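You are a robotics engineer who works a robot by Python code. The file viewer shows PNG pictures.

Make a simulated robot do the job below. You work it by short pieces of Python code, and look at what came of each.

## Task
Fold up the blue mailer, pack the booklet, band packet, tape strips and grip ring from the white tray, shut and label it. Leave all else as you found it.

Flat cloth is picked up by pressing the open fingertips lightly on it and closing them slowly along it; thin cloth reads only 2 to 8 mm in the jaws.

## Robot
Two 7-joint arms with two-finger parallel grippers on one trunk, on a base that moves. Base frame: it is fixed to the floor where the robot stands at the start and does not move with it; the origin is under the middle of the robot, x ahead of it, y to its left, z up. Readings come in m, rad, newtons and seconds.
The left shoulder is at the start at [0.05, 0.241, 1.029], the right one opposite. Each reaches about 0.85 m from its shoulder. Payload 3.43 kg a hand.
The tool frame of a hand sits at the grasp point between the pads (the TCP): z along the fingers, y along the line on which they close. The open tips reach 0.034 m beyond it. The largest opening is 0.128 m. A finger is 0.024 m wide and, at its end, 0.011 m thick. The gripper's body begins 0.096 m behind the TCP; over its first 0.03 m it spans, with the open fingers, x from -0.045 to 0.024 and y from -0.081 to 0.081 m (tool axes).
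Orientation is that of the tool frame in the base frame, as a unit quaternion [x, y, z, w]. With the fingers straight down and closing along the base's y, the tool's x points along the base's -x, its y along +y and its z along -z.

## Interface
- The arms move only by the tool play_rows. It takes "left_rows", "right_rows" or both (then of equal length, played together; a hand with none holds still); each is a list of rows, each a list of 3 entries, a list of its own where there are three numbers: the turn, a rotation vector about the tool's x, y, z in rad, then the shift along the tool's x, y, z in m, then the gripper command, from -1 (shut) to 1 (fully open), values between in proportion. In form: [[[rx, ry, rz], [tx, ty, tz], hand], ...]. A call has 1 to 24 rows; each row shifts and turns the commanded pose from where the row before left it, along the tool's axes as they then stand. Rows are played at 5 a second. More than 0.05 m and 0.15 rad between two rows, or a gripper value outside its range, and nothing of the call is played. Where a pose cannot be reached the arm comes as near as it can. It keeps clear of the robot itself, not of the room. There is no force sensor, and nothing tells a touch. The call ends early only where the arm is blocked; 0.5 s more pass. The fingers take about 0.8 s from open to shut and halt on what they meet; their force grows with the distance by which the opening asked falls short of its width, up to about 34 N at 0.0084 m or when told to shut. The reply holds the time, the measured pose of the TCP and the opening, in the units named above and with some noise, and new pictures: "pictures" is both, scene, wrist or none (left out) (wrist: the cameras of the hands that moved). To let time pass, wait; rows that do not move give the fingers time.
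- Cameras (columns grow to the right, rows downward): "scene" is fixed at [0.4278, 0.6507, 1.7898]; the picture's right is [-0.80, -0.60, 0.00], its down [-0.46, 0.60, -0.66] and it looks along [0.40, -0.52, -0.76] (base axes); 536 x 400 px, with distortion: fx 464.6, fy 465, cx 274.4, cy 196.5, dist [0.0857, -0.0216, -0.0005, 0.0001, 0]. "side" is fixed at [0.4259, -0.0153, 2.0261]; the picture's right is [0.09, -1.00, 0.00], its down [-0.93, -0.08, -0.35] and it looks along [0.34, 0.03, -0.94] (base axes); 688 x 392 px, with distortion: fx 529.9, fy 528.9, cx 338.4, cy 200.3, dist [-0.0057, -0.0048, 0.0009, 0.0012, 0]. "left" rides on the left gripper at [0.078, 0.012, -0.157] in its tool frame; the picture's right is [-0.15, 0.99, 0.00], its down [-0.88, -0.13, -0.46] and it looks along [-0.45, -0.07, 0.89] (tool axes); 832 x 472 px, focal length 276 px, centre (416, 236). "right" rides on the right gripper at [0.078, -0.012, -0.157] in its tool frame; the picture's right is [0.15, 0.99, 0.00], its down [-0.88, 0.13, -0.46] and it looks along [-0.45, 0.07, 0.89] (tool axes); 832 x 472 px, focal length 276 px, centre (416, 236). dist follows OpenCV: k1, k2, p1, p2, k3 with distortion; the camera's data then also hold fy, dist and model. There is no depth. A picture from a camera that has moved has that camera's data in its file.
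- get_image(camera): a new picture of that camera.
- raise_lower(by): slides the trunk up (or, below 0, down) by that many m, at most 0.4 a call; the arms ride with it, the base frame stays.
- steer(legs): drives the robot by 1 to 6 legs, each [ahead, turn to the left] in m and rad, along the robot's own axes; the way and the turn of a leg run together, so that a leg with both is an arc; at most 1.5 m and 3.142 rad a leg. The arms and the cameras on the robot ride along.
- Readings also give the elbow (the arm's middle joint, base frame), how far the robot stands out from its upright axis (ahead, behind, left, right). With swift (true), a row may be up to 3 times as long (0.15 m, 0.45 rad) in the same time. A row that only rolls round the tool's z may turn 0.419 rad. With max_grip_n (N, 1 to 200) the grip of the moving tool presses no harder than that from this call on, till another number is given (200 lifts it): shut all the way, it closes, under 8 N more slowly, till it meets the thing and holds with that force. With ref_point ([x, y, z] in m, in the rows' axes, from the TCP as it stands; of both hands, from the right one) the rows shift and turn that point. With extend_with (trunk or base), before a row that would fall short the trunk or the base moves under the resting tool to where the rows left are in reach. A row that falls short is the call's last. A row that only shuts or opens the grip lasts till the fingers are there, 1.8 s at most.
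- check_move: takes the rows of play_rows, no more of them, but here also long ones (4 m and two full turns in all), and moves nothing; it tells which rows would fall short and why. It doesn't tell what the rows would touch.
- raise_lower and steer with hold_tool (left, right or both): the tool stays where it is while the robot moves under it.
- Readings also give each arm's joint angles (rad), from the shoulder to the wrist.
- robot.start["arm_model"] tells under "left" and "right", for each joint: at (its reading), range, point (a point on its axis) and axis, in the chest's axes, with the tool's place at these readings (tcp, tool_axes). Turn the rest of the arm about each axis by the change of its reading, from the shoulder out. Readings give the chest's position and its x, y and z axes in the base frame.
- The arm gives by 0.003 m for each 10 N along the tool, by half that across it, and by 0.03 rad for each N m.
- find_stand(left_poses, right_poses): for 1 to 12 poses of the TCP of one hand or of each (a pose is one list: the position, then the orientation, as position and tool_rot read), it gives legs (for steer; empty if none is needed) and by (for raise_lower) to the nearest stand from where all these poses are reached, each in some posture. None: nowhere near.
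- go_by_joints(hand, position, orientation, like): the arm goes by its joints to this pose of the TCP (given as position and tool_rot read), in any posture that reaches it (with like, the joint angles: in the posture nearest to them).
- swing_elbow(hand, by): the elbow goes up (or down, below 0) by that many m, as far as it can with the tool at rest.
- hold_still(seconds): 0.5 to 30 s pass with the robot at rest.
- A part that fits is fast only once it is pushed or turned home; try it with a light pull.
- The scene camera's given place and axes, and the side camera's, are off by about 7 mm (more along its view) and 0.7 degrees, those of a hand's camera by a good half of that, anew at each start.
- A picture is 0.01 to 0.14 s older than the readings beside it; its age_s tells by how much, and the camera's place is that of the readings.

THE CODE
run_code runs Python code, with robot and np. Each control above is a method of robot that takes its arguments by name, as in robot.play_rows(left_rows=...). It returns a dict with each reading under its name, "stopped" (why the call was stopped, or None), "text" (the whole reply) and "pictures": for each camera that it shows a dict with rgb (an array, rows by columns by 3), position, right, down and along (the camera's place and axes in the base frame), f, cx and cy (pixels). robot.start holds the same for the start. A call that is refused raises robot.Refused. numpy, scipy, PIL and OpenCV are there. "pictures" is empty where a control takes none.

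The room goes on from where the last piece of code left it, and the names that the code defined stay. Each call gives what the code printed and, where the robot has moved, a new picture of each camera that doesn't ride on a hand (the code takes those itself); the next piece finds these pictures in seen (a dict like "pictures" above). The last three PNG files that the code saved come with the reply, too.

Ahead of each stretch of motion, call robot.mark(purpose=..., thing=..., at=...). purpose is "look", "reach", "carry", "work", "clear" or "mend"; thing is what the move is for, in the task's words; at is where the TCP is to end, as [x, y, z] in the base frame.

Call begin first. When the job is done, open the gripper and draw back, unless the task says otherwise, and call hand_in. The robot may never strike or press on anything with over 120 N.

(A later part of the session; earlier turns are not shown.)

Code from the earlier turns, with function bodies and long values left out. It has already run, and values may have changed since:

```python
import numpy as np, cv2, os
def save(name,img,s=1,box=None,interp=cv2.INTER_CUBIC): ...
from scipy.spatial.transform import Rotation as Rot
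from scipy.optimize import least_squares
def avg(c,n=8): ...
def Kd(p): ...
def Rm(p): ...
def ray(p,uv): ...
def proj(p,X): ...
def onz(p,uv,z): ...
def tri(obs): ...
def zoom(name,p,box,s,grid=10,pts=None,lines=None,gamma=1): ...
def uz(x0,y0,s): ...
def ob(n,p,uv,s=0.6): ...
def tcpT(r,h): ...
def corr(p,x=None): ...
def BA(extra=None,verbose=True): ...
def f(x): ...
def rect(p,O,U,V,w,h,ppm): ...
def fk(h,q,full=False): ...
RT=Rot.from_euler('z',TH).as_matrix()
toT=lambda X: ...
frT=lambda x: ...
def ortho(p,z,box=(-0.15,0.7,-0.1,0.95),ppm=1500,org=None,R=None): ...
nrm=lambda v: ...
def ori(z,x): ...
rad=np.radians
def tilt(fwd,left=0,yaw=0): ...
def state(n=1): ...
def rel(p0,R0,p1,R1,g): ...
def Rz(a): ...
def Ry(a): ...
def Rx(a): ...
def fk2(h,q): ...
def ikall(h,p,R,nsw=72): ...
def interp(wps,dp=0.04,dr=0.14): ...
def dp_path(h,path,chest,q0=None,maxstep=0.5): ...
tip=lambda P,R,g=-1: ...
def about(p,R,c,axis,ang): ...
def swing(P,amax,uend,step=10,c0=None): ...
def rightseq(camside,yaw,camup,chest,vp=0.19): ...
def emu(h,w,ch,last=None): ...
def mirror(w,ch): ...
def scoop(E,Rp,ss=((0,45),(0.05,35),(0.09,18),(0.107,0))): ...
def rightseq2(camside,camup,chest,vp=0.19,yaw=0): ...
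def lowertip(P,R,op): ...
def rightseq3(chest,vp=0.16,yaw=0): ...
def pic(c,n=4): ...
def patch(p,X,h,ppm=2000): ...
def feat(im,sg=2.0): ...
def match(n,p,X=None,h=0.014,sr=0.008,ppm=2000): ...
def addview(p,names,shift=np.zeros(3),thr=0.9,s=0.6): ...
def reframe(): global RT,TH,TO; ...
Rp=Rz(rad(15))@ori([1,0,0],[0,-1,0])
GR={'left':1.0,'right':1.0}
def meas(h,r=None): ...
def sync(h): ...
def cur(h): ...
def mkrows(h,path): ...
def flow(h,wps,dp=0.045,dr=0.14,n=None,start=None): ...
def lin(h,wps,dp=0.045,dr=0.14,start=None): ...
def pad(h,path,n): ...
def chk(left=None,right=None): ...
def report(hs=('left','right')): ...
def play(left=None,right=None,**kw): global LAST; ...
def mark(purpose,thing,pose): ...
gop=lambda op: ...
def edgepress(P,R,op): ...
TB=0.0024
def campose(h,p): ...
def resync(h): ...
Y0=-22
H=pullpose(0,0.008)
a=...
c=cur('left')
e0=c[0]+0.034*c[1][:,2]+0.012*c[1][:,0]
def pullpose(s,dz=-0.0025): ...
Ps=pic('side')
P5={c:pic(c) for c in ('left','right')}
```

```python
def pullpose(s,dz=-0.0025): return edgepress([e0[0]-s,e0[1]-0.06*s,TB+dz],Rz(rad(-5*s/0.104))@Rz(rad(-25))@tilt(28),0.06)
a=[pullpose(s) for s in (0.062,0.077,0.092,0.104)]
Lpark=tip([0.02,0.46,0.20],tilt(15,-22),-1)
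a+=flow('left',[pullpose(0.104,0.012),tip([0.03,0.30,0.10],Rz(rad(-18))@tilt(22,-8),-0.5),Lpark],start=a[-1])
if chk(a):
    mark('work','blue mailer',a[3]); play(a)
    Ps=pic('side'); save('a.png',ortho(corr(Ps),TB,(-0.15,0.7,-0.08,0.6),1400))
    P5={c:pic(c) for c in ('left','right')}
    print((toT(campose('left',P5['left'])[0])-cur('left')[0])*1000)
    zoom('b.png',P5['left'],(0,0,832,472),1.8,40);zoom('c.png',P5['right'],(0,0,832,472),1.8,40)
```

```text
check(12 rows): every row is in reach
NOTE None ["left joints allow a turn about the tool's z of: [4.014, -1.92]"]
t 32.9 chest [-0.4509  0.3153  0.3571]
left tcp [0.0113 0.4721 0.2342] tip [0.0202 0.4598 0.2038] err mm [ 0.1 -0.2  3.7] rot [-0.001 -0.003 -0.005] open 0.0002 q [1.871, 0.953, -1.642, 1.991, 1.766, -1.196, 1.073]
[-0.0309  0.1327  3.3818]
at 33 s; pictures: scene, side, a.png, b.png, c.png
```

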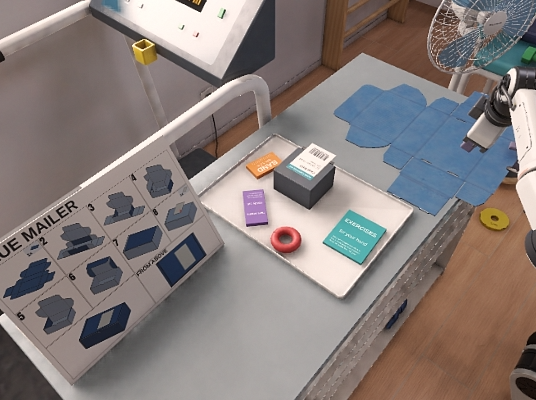

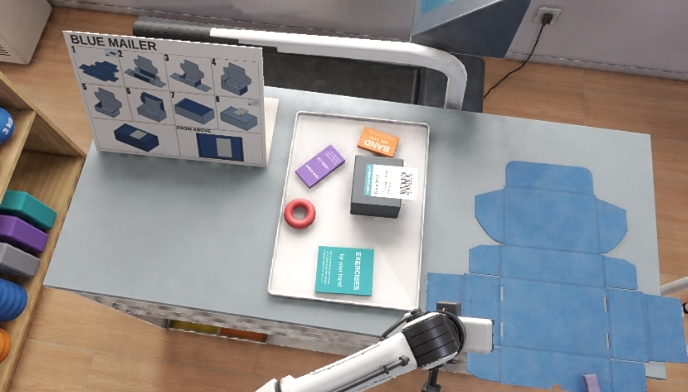

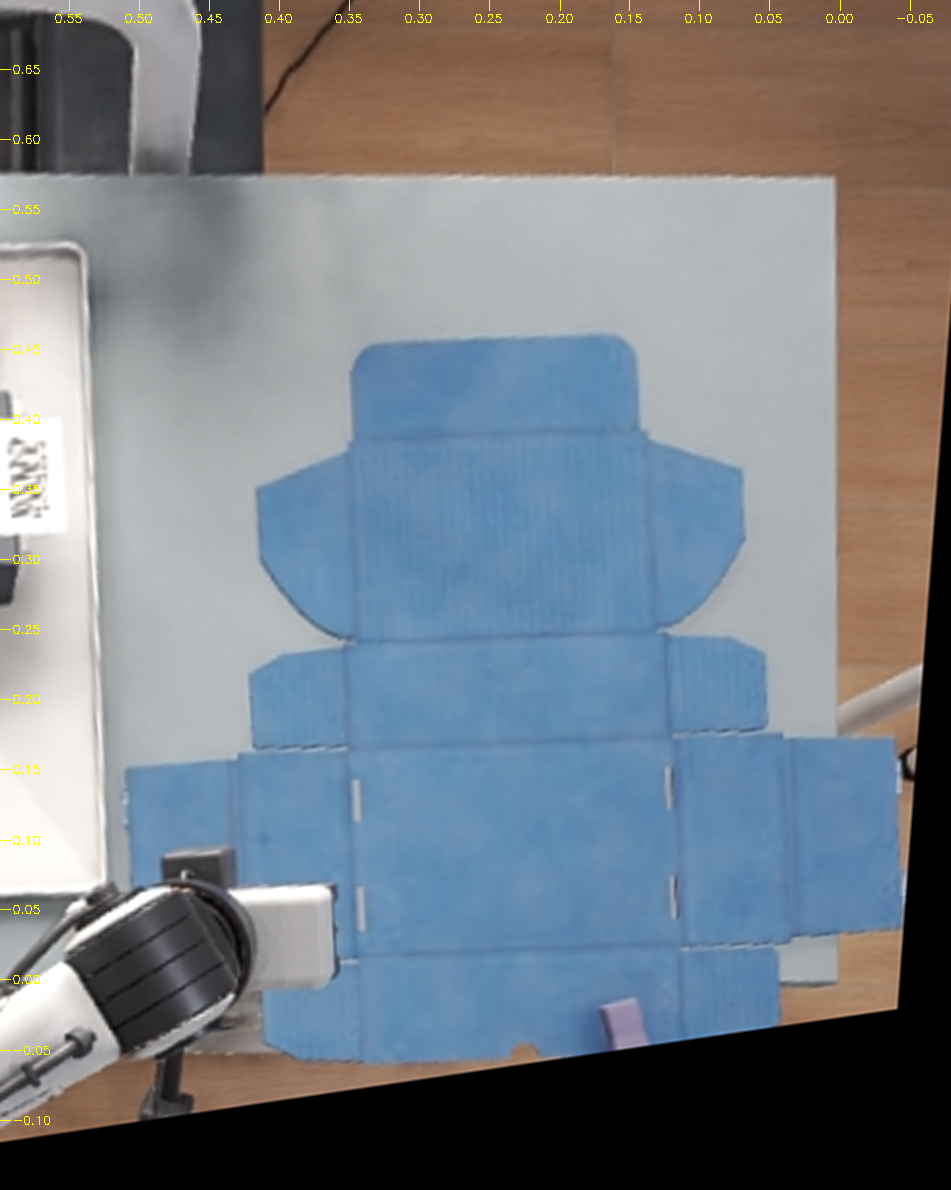

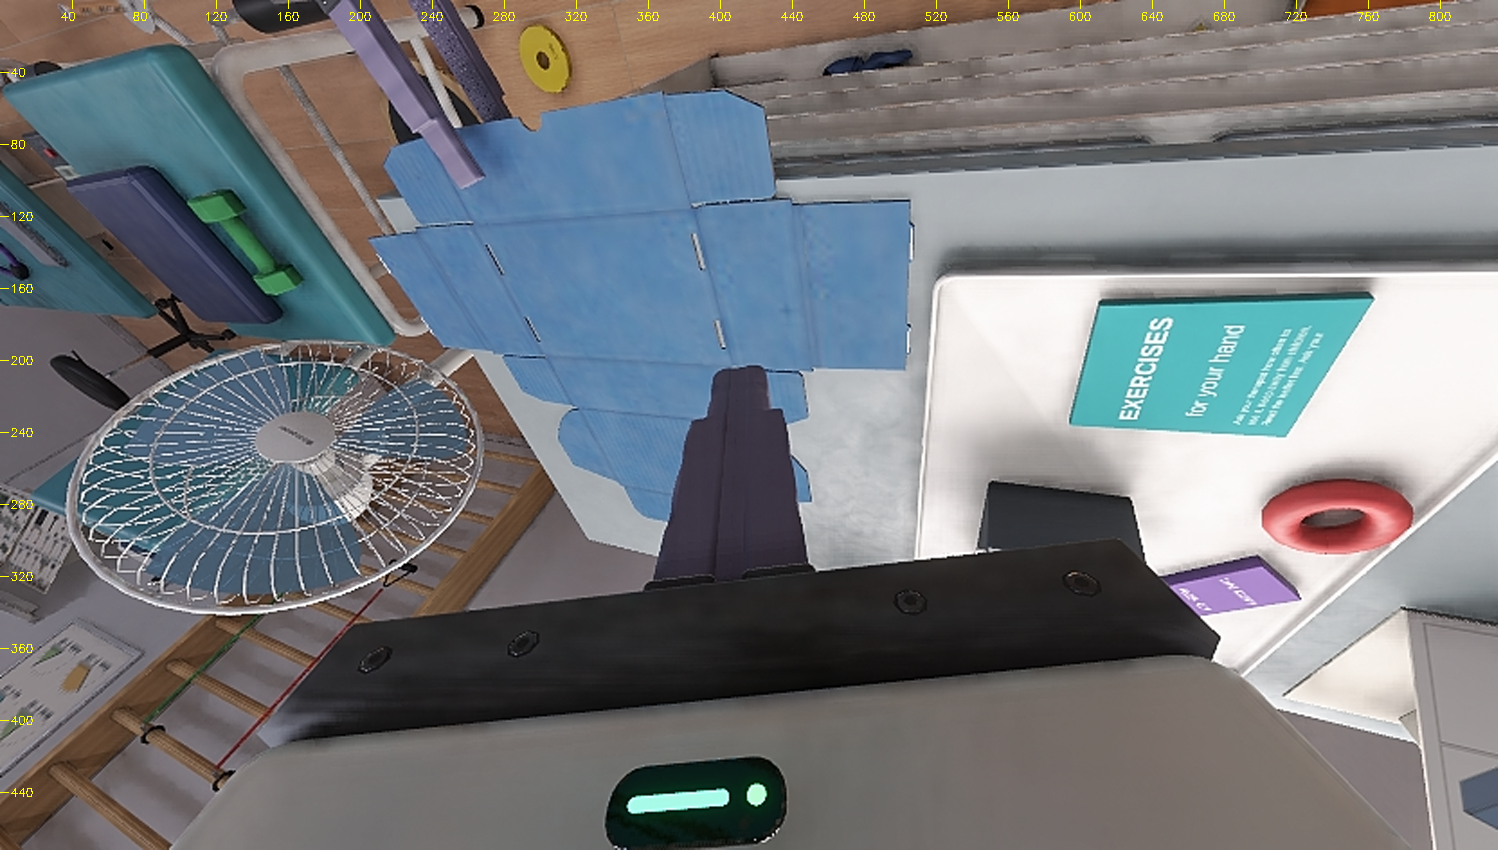

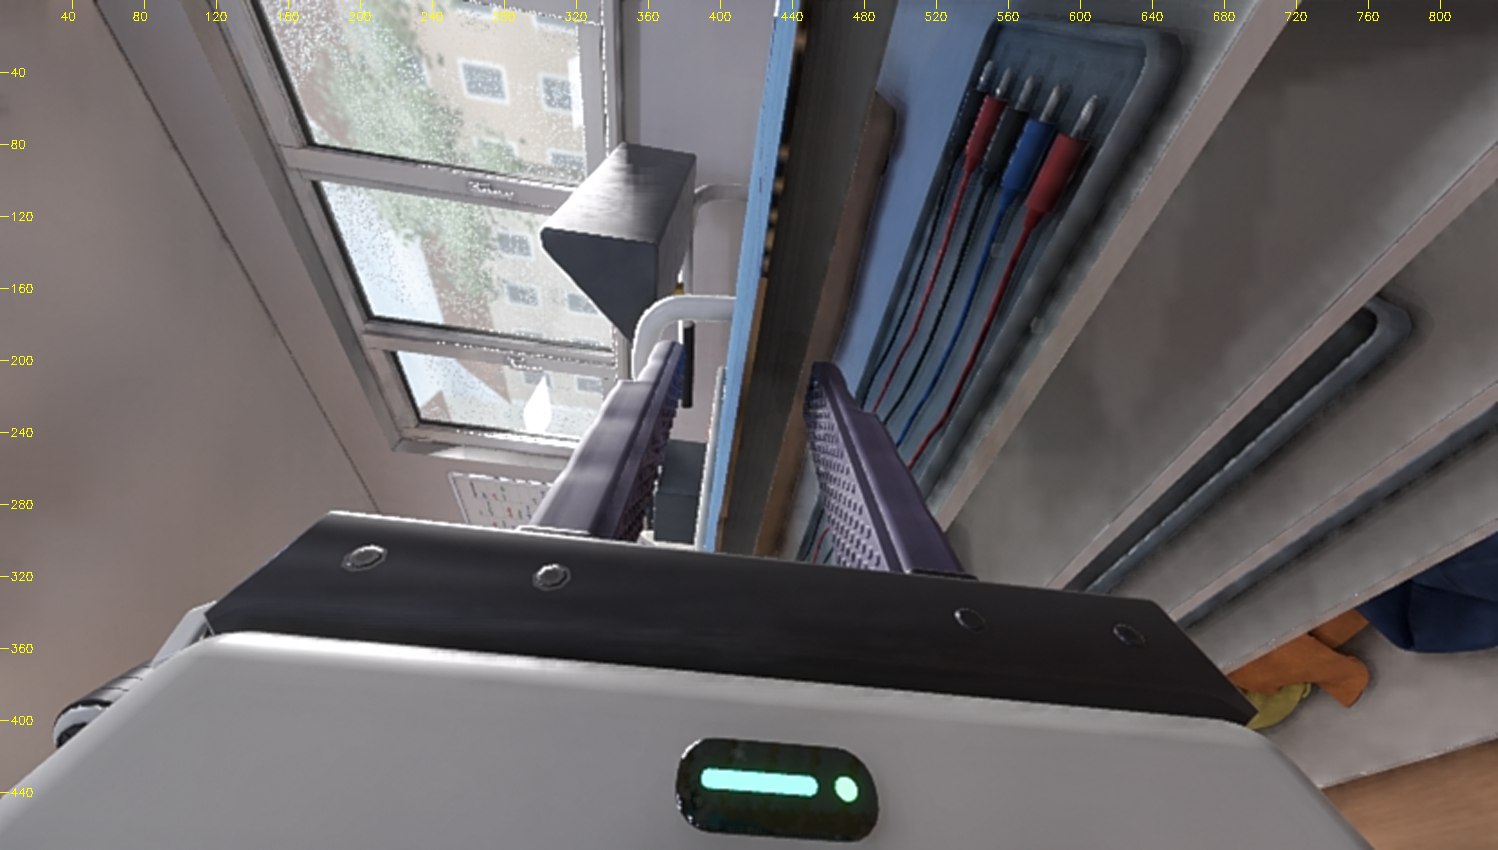

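```python
A0=0.0745;B0=0.1172;BE=0.1148;HW=0.0767;LL=0.1445;FLP=0.070;BW=0.108;HO=0.0785;SP=0.007;HI=0.0738
BOX=dict(u=0.0935,v=0.2313,yaw=2.4,pitch=0,z=0,F=0,B=0,lid=0,flap=0,wL=0,wR=0,eFL=0,eFR=0,eBL=0,eBR=0,oL=0,oR=0,sL=0,sR=0,iL=0,iR=0)
def T_(R=np.eye(3),t=(0,0,0)): M_=np.eye(4);M_[:3,:3]=R;M_[:3,3]=t;return M_
def hinge(p,ax,deg):
    R=Rot.from_rotvec(np.array(ax,float)*rad(deg)).as_matrix();p=np.array(p,float);return T_(R,p-R@p)
def model(S):
    "panel name -> (4x4 in the table frame, outline in the flat blank)"
    Tb=T_(Rz(rad(S['yaw'])),(S['u'],S['v'],TB/2+S['z']))@hinge((A0,0,0),(0,1,0),S['pitch']); m={}
    m['base']=(Tb,[(-A0,-B0),(A0,-B0),(A0,B0),(-A0,B0)])
    for n,sa in (('F',-1),('B',1)):
        Tw=Tb@hinge((sa*A0,0,0),(0,-sa,0),S[n]); m[n]=(Tw,[(sa*A0,-BE),(sa*(A0+HW),-BE),(sa*(A0+HW),BE),(sa*A0,BE)])
        for k,sb in (('L',1),('R',-1)):
            m['e'+n+k]=(Tw@hinge((0,sb*BE,0),(sb,0,0),S['e'+n+k]),[(sa*a,sb*b) for a,b in [(.078,BE),(.149,BE),(.146,.164),(.132,.185),(.078,.185)]])
    a1=A0+HW;a2=a1+LL
    Tl=m['B'][0]@hinge((a1,0,0),(0,-1,0),S['lid']); m['lid']=(Tl,[(a1,-BW),(a2,-BW),(a2,BW),(a1,BW)])
    m['flap']=(Tl@hinge((a2,0,0),(0,-1,0),S['flap']),[(a2,-.103),(a2+FLP-.015,-.103),(a2+FLP,-.088),(a2+FLP,.088),(a2+FLP-.015,.103),(a2,.103)])
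    for k,sb in (('L',1),('R',-1)):
        m['w'+k]=(Tl@hinge((0,sb*BW,0),(sb,0,0),S['w'+k]),[(a,sb*b) for a,b in [(a1+.002,BW),(a1+.006,.125),(a1+.02,.145),(a1+.063,.175),(a1+.114,.175),(a2-.005,BW)]])
        b1=B0+HO;b2=b1+SP;b3=b2+HI
        To=Tb@hinge((0,sb*B0,0),(sb,0,0),S['o'+k]); m['o'+k]=(To,[(-.075,sb*B0),(.075,sb*B0),(.075,sb*b1),(-.075,sb*b1)])
        Ts=To@hinge((0,sb*b1,0),(sb,0,0),S['s'+k]); m['s'+k]=(Ts,[(-.072,sb*b1),(.072,sb*b1),(.072,sb*b2),(-.072,sb*b2)])
        m['i'+k]=(Ts@hinge((0,sb*b2,0),(sb,0,0),S['i'+k]),[(-.072,sb*b2),(.072,sb*b2),(.0685,sb*b3),(-.0685,sb*b3)])
        for j,sa in enumerate((-1,1)): m['slot%s%d'%(k,j)]=(Tb,[(sa*.0245,sb*.1095),(sa*.0545,sb*.1095),(sa*.0545,sb*.1145),(sa*.0245,sb*.1145)])
    return m
def mp(S,panel,a,b,z=0): return (model(S)[panel][0]@[a,b,z,1])[:3]
def wires(p,S,only=None):
    pc=corr(p);L=[]
    for n,(T,o) in model(S).items():
        if only and n not in only: continue
        X=np.array([frT((T@[a,b,0,1])[:3]) for a,b in o+o[:1]])
        if ((X-pc['position'])@pc['along']).min()>0.02: L.append(np.clip(proj(pc,X),-3000,3000))
    return L
def show(name,p,S=None,box=None,s=None,only=None,gamma=1):
    H_,W_=p['rgb'].shape[:2]; box=box or (0,0,W_,H_); s=s or min(1500/(box[2]-box[0]),1000/(box[3]-box[1]))
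    zoom(name,p,box,s,10 if s>=4.5 else 20 if s>2 else 40,lines=wires(p,S,only) if S else None,gamma=gamma); return uz(box[0],box[1],s)
def fit(S,keys,obs):
    "obs: (picture, pixel, panel, a, b)"
    pcs={id(o[0]):corr(o[0]) for o in obs}
    def f(x):
        S2=dict(S,**dict(zip(keys,x)));m=model(S2)
        return np.concatenate([proj(pcs[id(p)],frT((m[n][0]@[a,b,0,1])[:3]))[0]-uv for p,uv,n,a,b in obs])
    s=least_squares(f,[S[k] for k in keys],x_scale=[0.001 if k in 'uvz' else 1 for k in keys],diff_step=None)
    print({k:round(float(x),4) for k,x in zip(keys,s.x)},'res',np.abs(s.fun.reshape(-1,2)).max(1).round(1)); return dict(S,**dict(zip(keys,s.x)))
show('a.png',P5['left'],BOX,(190,30,530,300)); show('b.png',Ps,BOX,(410,140,688,392))
save('c.png',ortho(corr(P5['left']),0,(-0.08,0.2,0.0,0.6),2400))
```

```text
at 33 s; pictures: a.png, b.png, c.png
```

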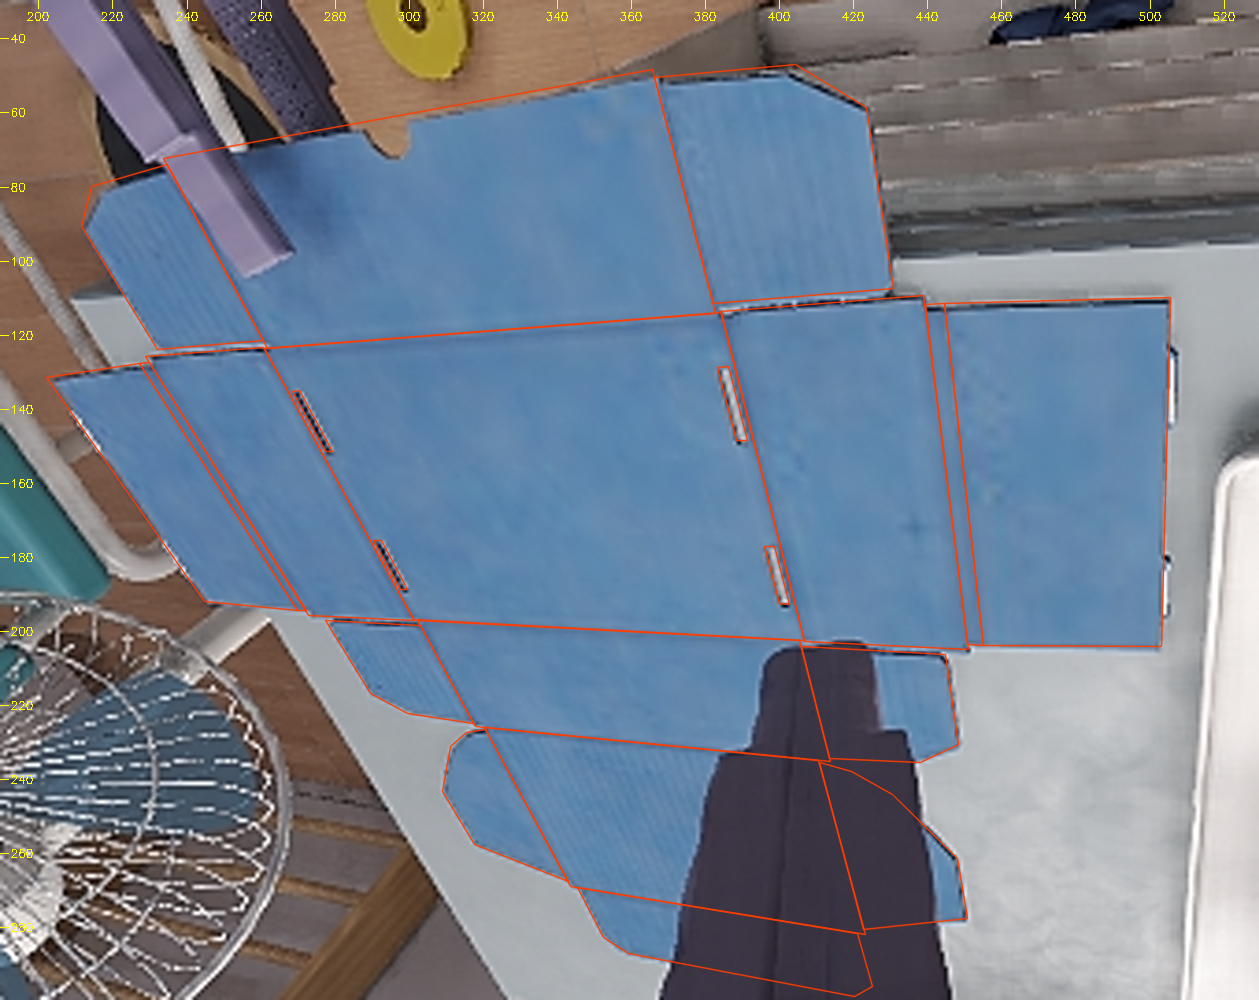

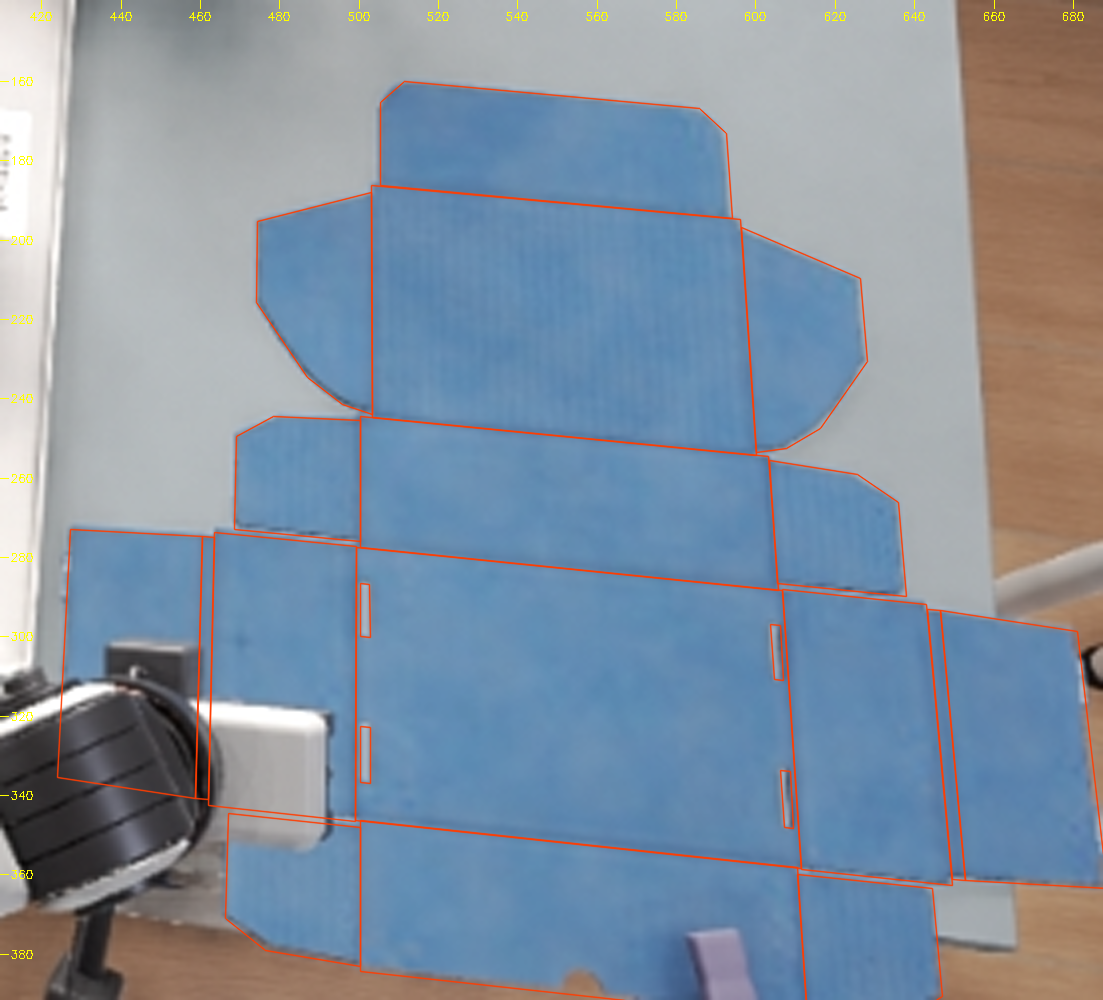

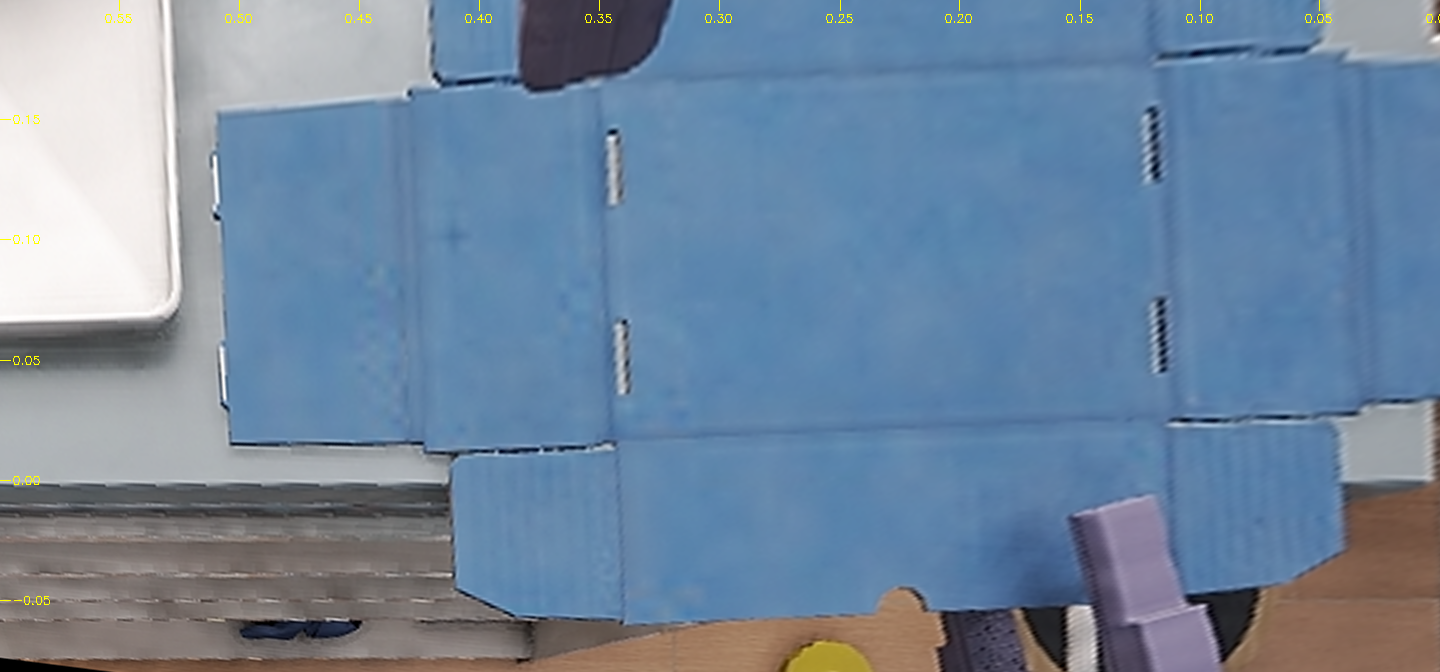

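```python
resync('left');resync('right'); c=cur('right'); print(c)
G0=(np.array([c[0][0]+0.002,c[0][1],0.0015]),Rp,gop(0.02))
G1=(G0[0],Rp,-1)
def carry(P,t):
    c0=np.array([BOX['u'],BOX['v'],0]);c1=np.array([0.037,0.226,0]);Q=Rz(rad(-BOX['yaw']*t))
    return (c0+(c1-c0)*t+Q@(P[0]-c0),Q@P[1],P[2])
b=[carry(G1,t) for t in (0.15,0.45,0.8,1)]
Rp2=b[-1][1]; vt=(b[-1][0]+0.034*Rp2[:,2])[1]
G2=tip([-0.0085,vt+0.005,0.0015],Rp2,gop(0.016))
path=[G0,G1]+b+[b[-1][:2]+(gop(0.016),)]+lin('right',[G2],dp=0.025,start=b[-1][:2]+(gop(0.016),))
if chk(right=path):
    mark('carry','blue mailer',b[-1]); play(right=path[:7],max_grip_n=25)
    mark('reach','blue mailer',G2); play(right=path[7:])
    BOX.update(u=0.037,v=0.226,yaw=0)
    P6={c:pic(c) for c in ('left','right','side')}
    Z=show('a.png',P6['left'],BOX,(190,0,530,270)); show('b.png',P6['side'],BOX,(410,140,688,392)); show('c.png',P6['right'])
```

```text
left cam-reading mm [-0.2  0.3 -0.4]
right cam-reading mm [ 1.  -0.9 -0.6]
(array([-0.0511,  0.1606, -0.0013]), array([[ 0.252 , -0.0005,  0.9677],
       [-0.9677, -0.0038,  0.252 ],
       [ 0.0036, -1.    , -0.0014]]), -0.21875)
check(10 rows): right hand would fall short: row 6 (row 6: the arm would meet the robot's body; short by 0.005 m and 0.0 rad; another posture of the arm reaches the last pose; with extend_with the robot looks for a place from which the rows are in reach)
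at 33 s; pictures: scene, side
```

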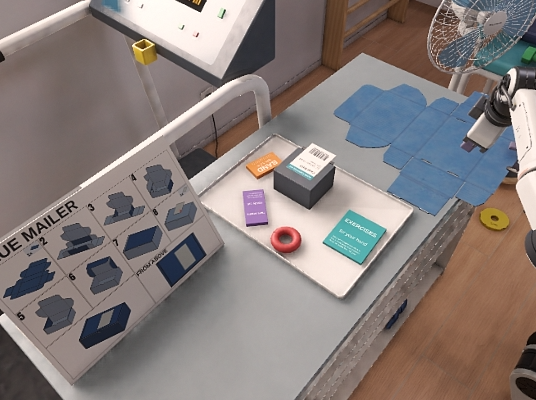

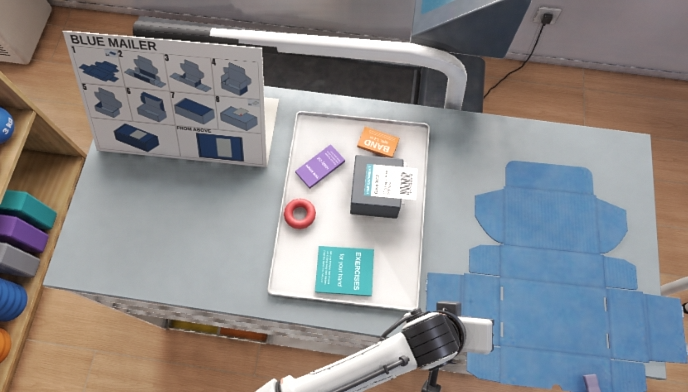

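```python
Rg=Rz(rad(17.4))@ori([1,0,0],[0,-1,0])
G0=tip([-0.0095,0.166,0.0015],Rg,gop(0.02)); G1=(G0[0],Rg,-1)
b=[carry(G1,t) for t in (0.15,0.45,0.8,1)]
Rp2=b[-1][1]; vt=(b[-1][0]+0.034*Rp2[:,2])[1]
G2=tip([-0.009,vt+0.01,0.0015],Rp2,gop(0.016))
path=[G0,G1]+b+[b[-1][:2]+(gop(0.016),)]+lin('right',[G2],dp=0.025,start=b[-1][:2]+(gop(0.016),))
if chk(right=path):
    mark('carry','blue mailer',b[-1]); play(right=path[:7],max_grip_n=25)
    mark('reach','blue mailer',G2); play(right=path[7:])
    BOX.update(u=0.037,v=0.226,yaw=0)
    P6={c:pic(c) for c in ('left','right','side')}
    Z=show('a.png',P6['left'],BOX,(190,0,530,270)); show('b.png',P6['side'],BOX,(410,140,688,392)); show('c.png',P6['right'])
```

```text
check(10 rows): every row is in reach
NOTE None ["right joints allow a turn about the tool's z of: [2.443, -3.491]"]
t 35.7 chest [-0.4512  0.3159  0.3557]
right tcp [-0.1001  0.1582  0.0044] tip [-0.0672  0.1671  0.0045] err mm [1.4 1.9 2.9] rot [ 0.003 -0.002  0.002] open 0.0168 q [0.506, 0.894, -1.951, 2.018, -1.403, -1.47, 0.529]
NOTE None ["right joints allow a turn about the tool's z of: [2.443, -3.665]"]
t 36.9 chest [-0.451   0.3157  0.3564]
right tcp [-0.0416  0.1667  0.0056] tip [-0.0087  0.1755  0.0057] err mm [0.3 0.4 4.1] rot [ 0.005 -0.003  0.003] open 0.0168 q [0.604, 0.855, -1.89, 1.951, -1.288, -1.367, 0.557]
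at 37 s; pictures: scene, side, a.png, b.png, c.png
```

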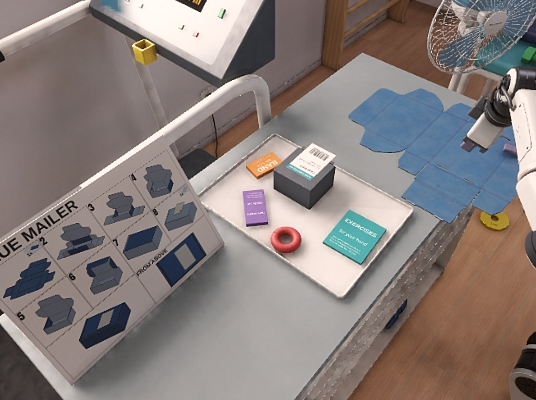

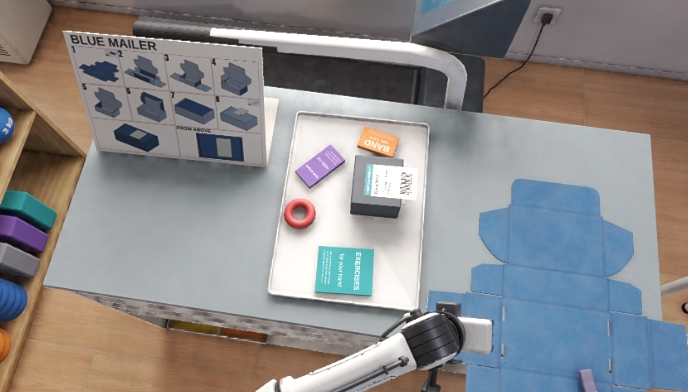

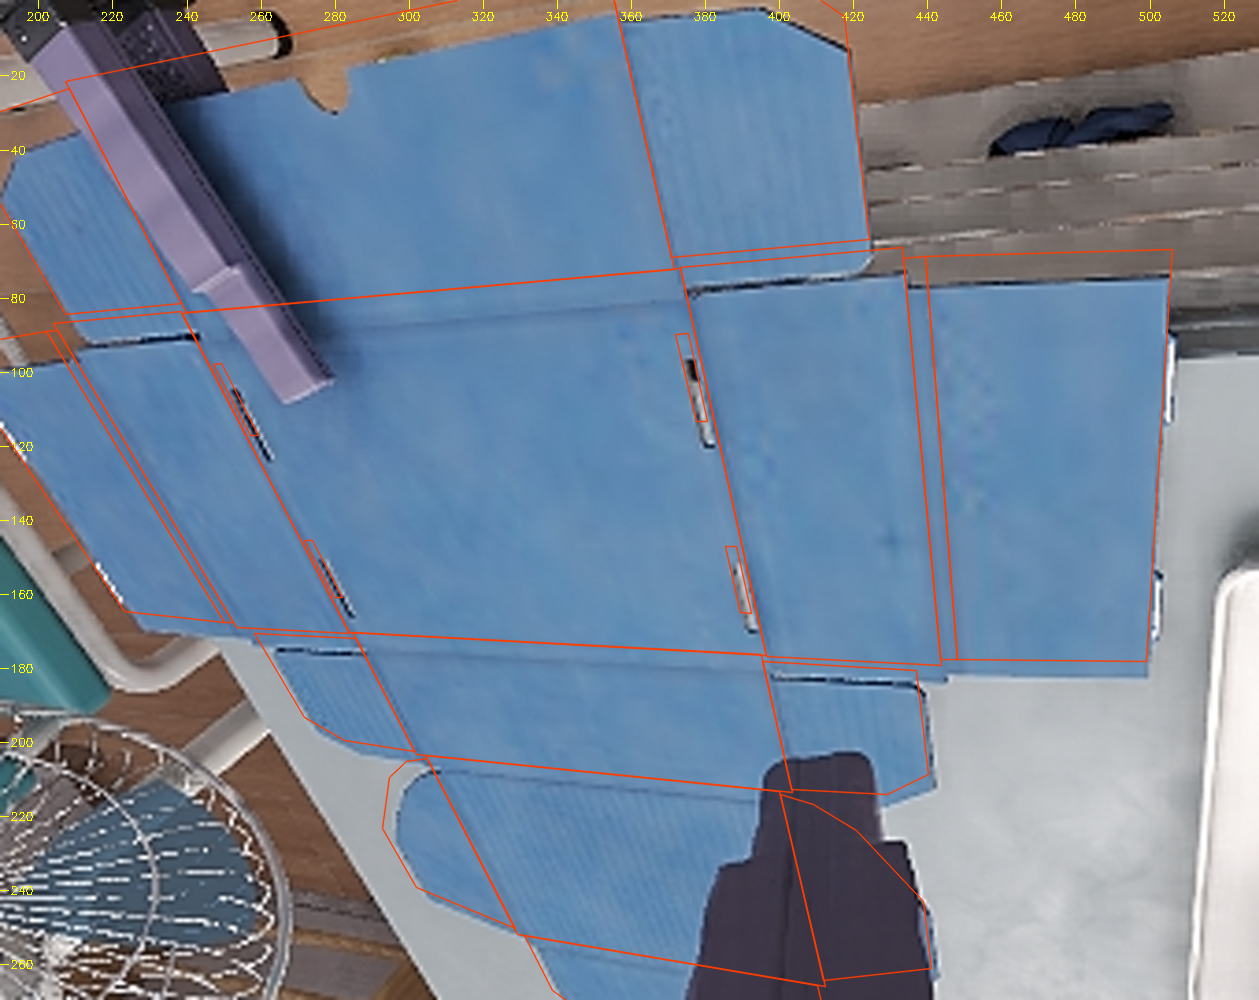

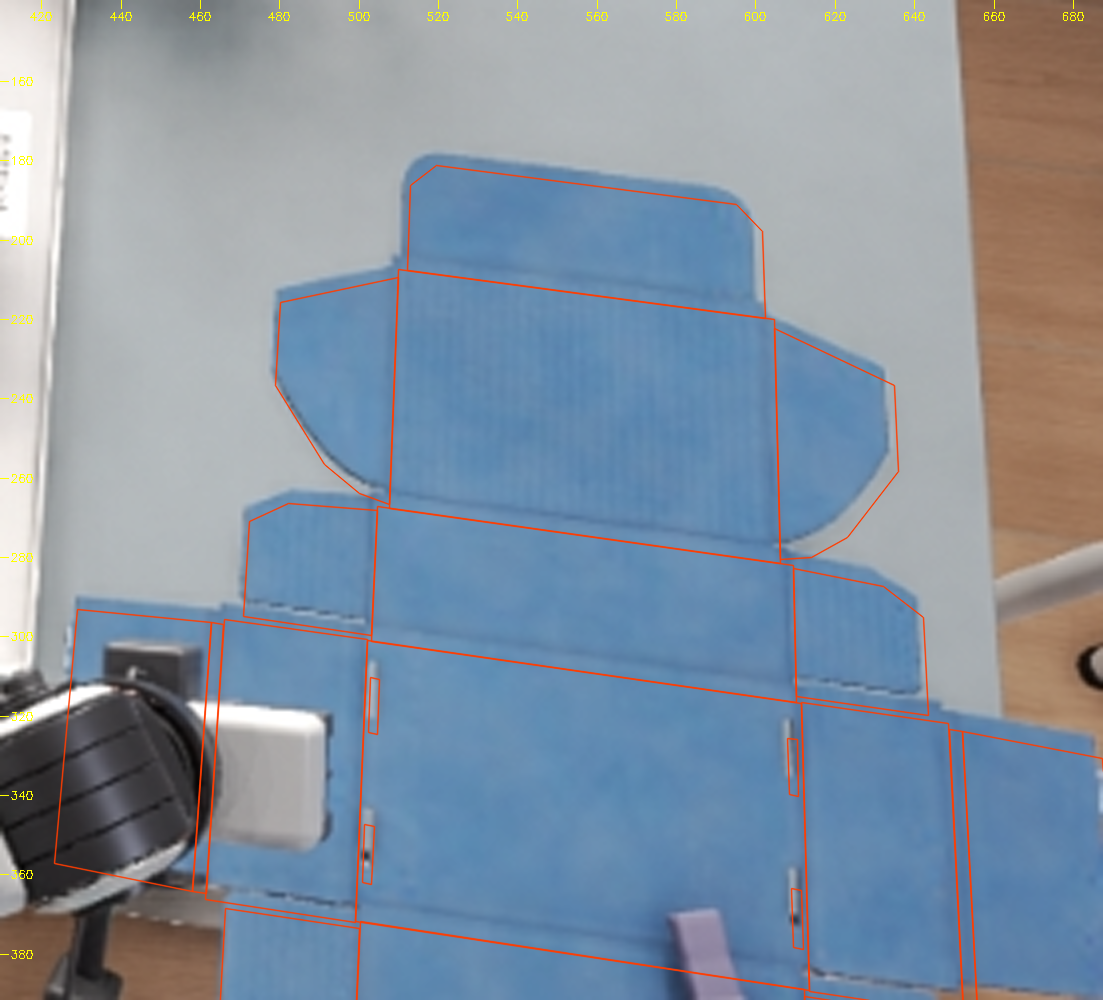

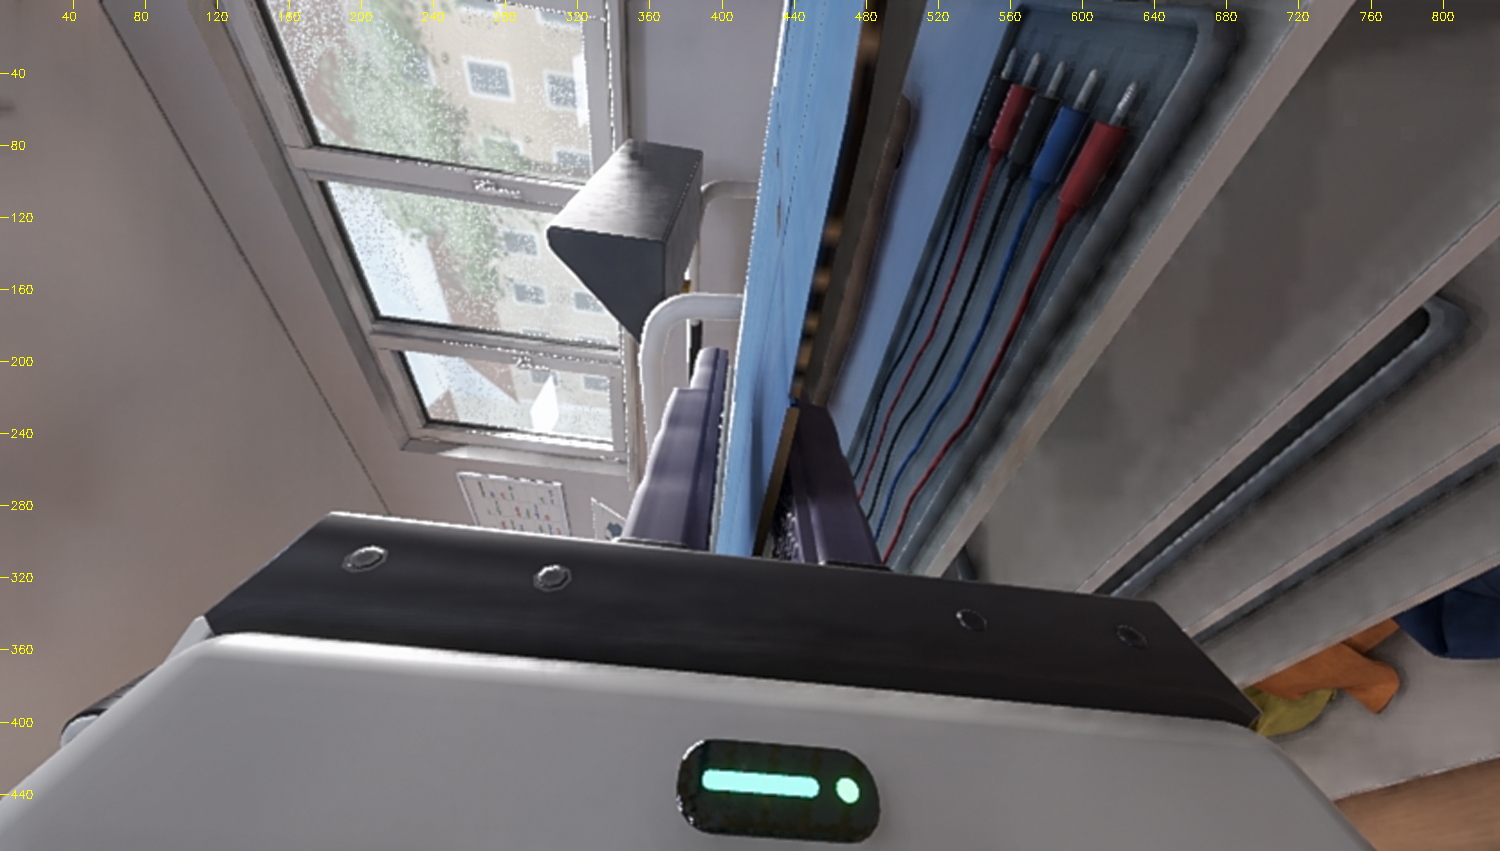

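```python
Zs=uz(410,140,min(1500/278,1000/252))
ob_=[(P6['left'],Z(700,403),'base',-.0395,.112),(P6['left'],Z(744,596),'base',.0395,.112),(P6['left'],Z(252,425),'base',-.0395,-.112),(P6['left'],Z(336,588),'base',.0395,-.112),
(P6['left'],Z(1170,277),'iL',-.0685,.2765),(P6['left'],Z(1148,677),'iL',.0685,.2765),(P6['side'],Zs(277,289),'wL',.265,.175),(P6['side'],Zs(884,368),'wR',.265,-.175)]
BOX=fit(BOX,['u','v','yaw'],ob_)
for h in ('left','right'):
    a,Ra=campose(h,P6[h]); print(h,toT(a),(toT(a)-cur(h)[0])*1000,Rot.from_matrix(RT.T@Ra@cur(h)[1].T).as_rotvec())
```

```text
{'u': 0.0465, 'v': 0.2269, 'yaw': 0.507} res [0.4 0.7 0.6 0.2 0.4 0.3 0.4 0.8]
left [0.0108 0.4724 0.2336] [-0.4214  0.098  -0.4613] [ 0.0014  0.0007 -0.0004]
right [-0.0416  0.1654  0.0045] [ 0.2779 -0.8766  3.0498] [ 0.0047 -0.0039  0.0015]
at 37 s; pictures: none, as the robot has not moved
```

```python
resync('right'); c=cur('right')
G=(np.array([c[0][0],c[0][1],0.0016]),Rp2,-1)
Tb0=model(BOX)['base'][0]; Trel=np.linalg.inv(Tb0)@T_(G[1],G[0])
def held(S,g=-1):
    T=model(S)['base'][0]@Trel; return (T[:3,3],T[:3,:3],g)
sm=lambda t:np.clip(t,0,1)**2*(3-2*np.clip(t,0,1))
def swingS(a,u0=BOX['u'],amax=110,yaw0=BOX['yaw']):
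    return dict(BOX,pitch=a,B=a,z=0.002*min(1,a/30),u=u0+(0.03-A0-u0)*sm((a-45)/(110-45)),yaw=yaw0*(1-min(1,a/60)))
up=[held(swingS(a)) for a in np.r_[3,np.linspace(9,110,14)]]
path=[G[:2]+(GR['right'],),G]+up
if chk(right=path):
    mark('work','blue mailer',up[-1]); play(right=path,max_grip_n=30)
    S=swingS(110)
    P7={c:pic(c) for c in ('left','right','side','scene')}
    Z=show('a.png',P7['left'],S); show('b.png',P7['side'],S,(410,140,688,392)); show('c.png',P7['scene'],S,(330,20,536,240))
```

```text
right cam-reading mm [-0.1 -1.3 -1.1]
check(17 rows): every row is in reach
NOTE None ["right joints allow a turn about the tool's z of: [4.014, -2.094]"]
t 41.6 chest [-0.4509  0.3149  0.3574]
right tcp [0.0867 0.1692 0.1554] tip [0.0754 0.1775 0.1244] err mm [ 0.6  2.4 -0.9] rot [-0.005  0.001  0.005] open 0.0026 q [1.545, 0.41, -1.452, 0.927, 1.888, -1.799, -0.935]
at 42 s; pictures: scene, side, a.png, b.png, c.png
```

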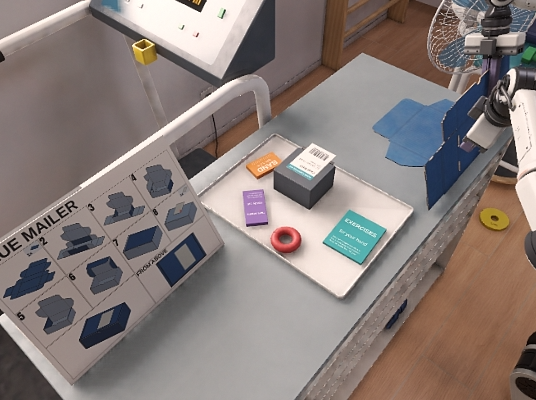

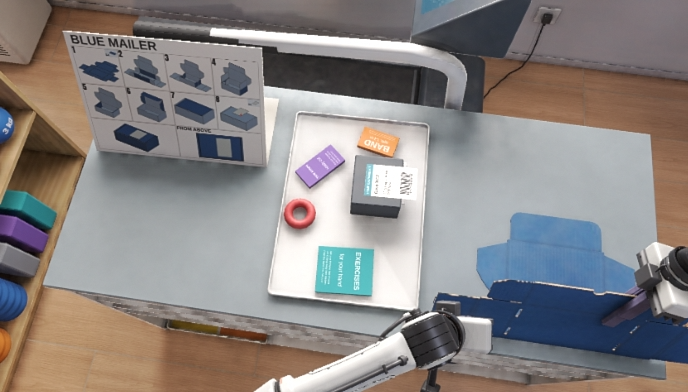

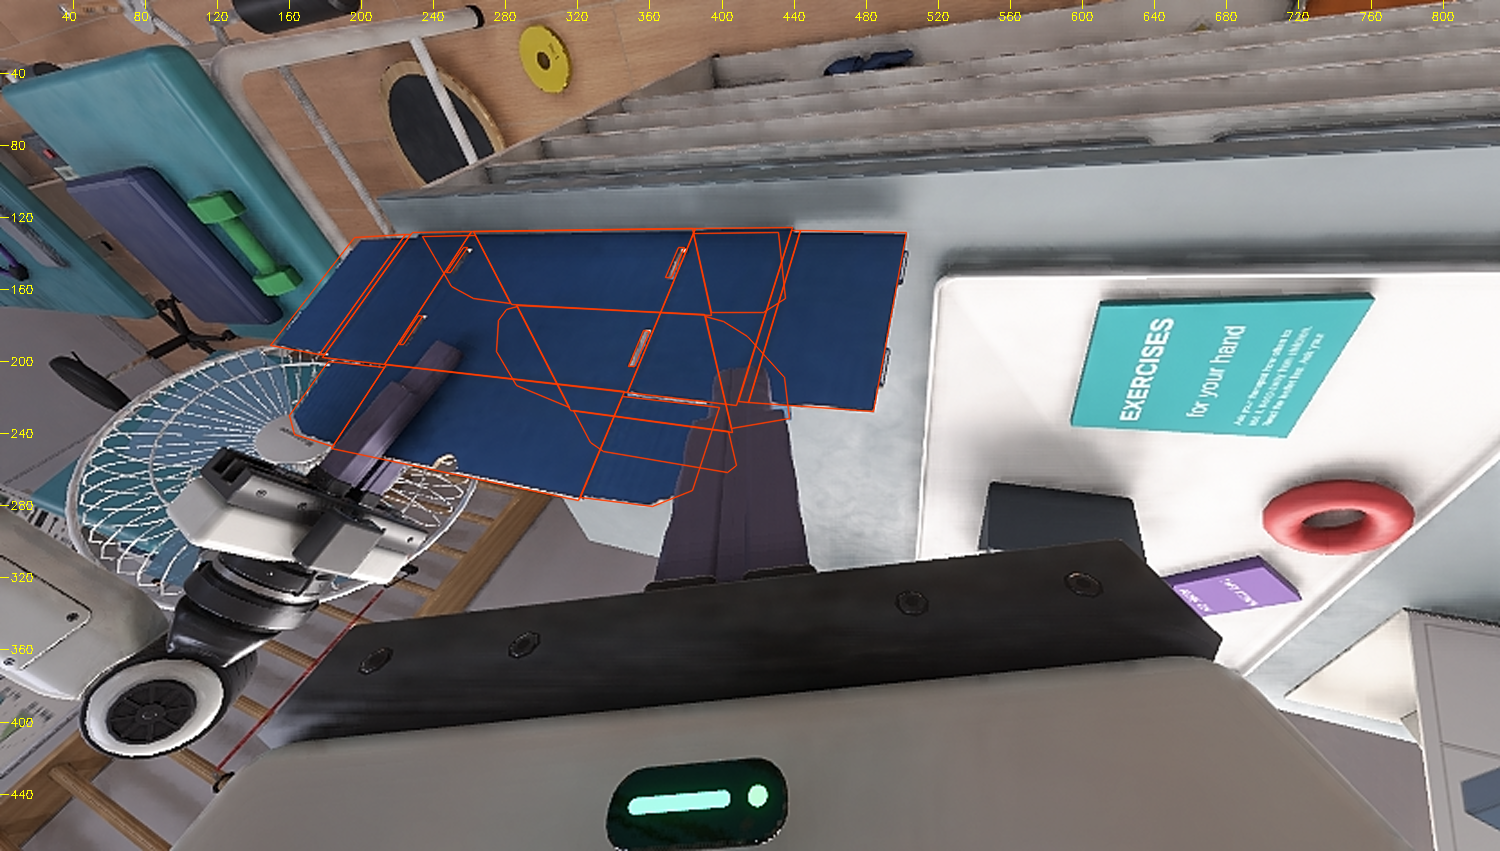

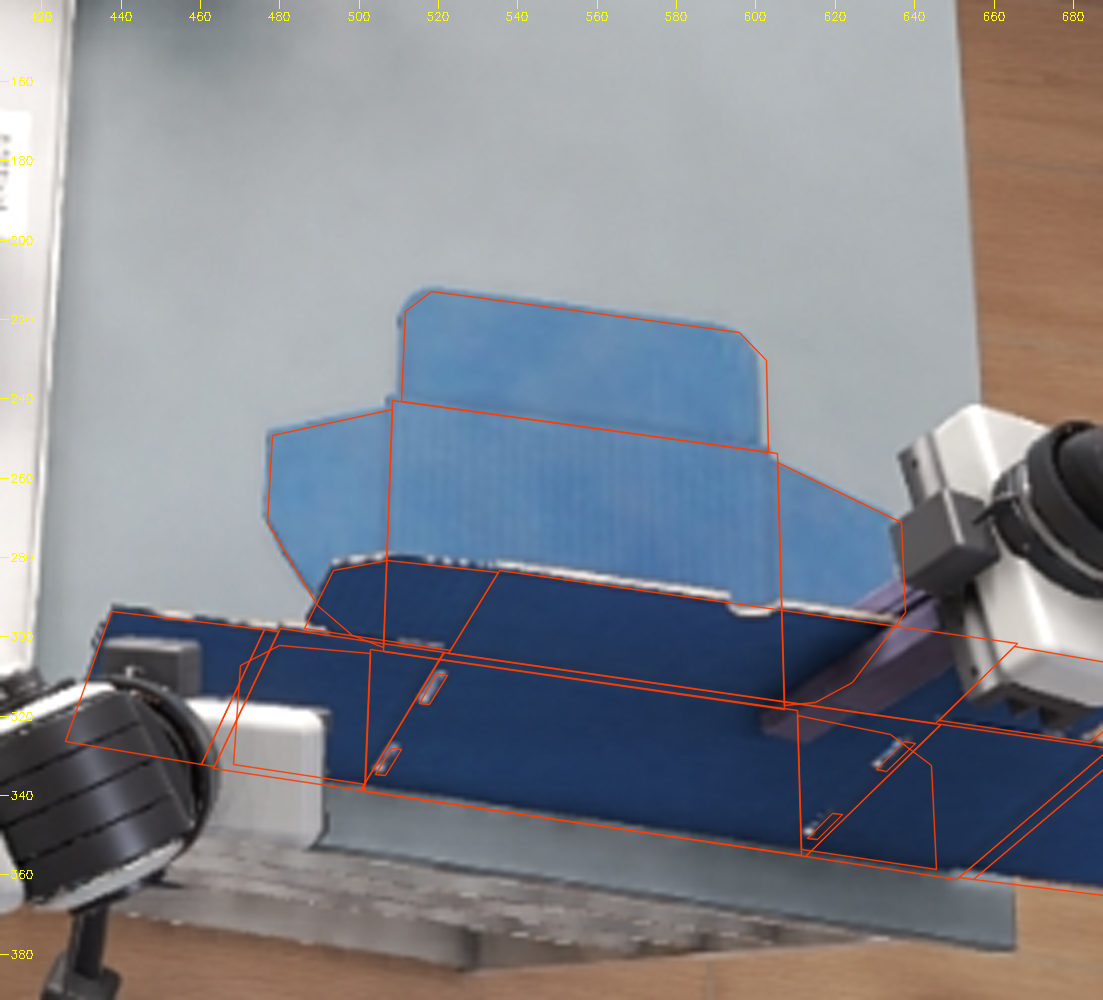

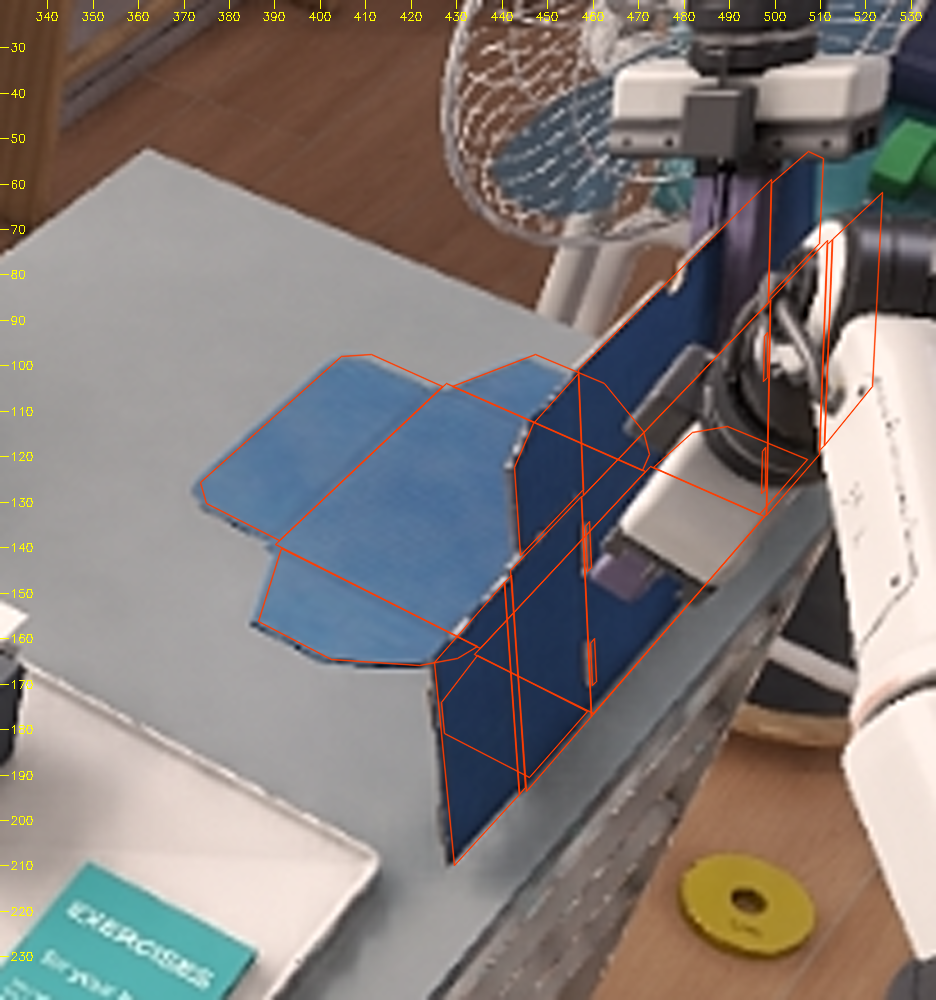

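```python
def backS(a): return dict(swingS(a,u0=0.040),yaw=0,z=0.002*min(1,a/30))
dn=[held(backS(a)) for a in np.linspace(110,0,15)[1:]]
chk(right=dn)
mark('work','blue mailer',dn[-1]); play(right=dn[:7])
S=dict(backS(55),B=80)
P7={c:pic(c) for c in ('left','right','side','scene')}
Z=show('a.png',P7['left'],S); show('b.png',P7['side'],S,(410,140,688,392)); show('c.png',P7['scene'],S,(330,20,536,240))
```

```text
check(14 rows): every row is in reach
NOTE None ["right joints allow a turn about the tool's z of: [4.538, -3.316]"]
t 43.5 chest [-0.4513  0.3157  0.3549]
right tcp [0.0175 0.1671 0.1343] tip [0.0365 0.1755 0.1074] err mm [ 1.6  0.3 -2.7] rot [-0.002 -0.003 -0.002] open 0.0026 q [1.447, 1.026, -1.564, 2.304, 0.913, -1.147, -0.223]
at 43 s; pictures: scene, side, a.png, b.png, c.png
```

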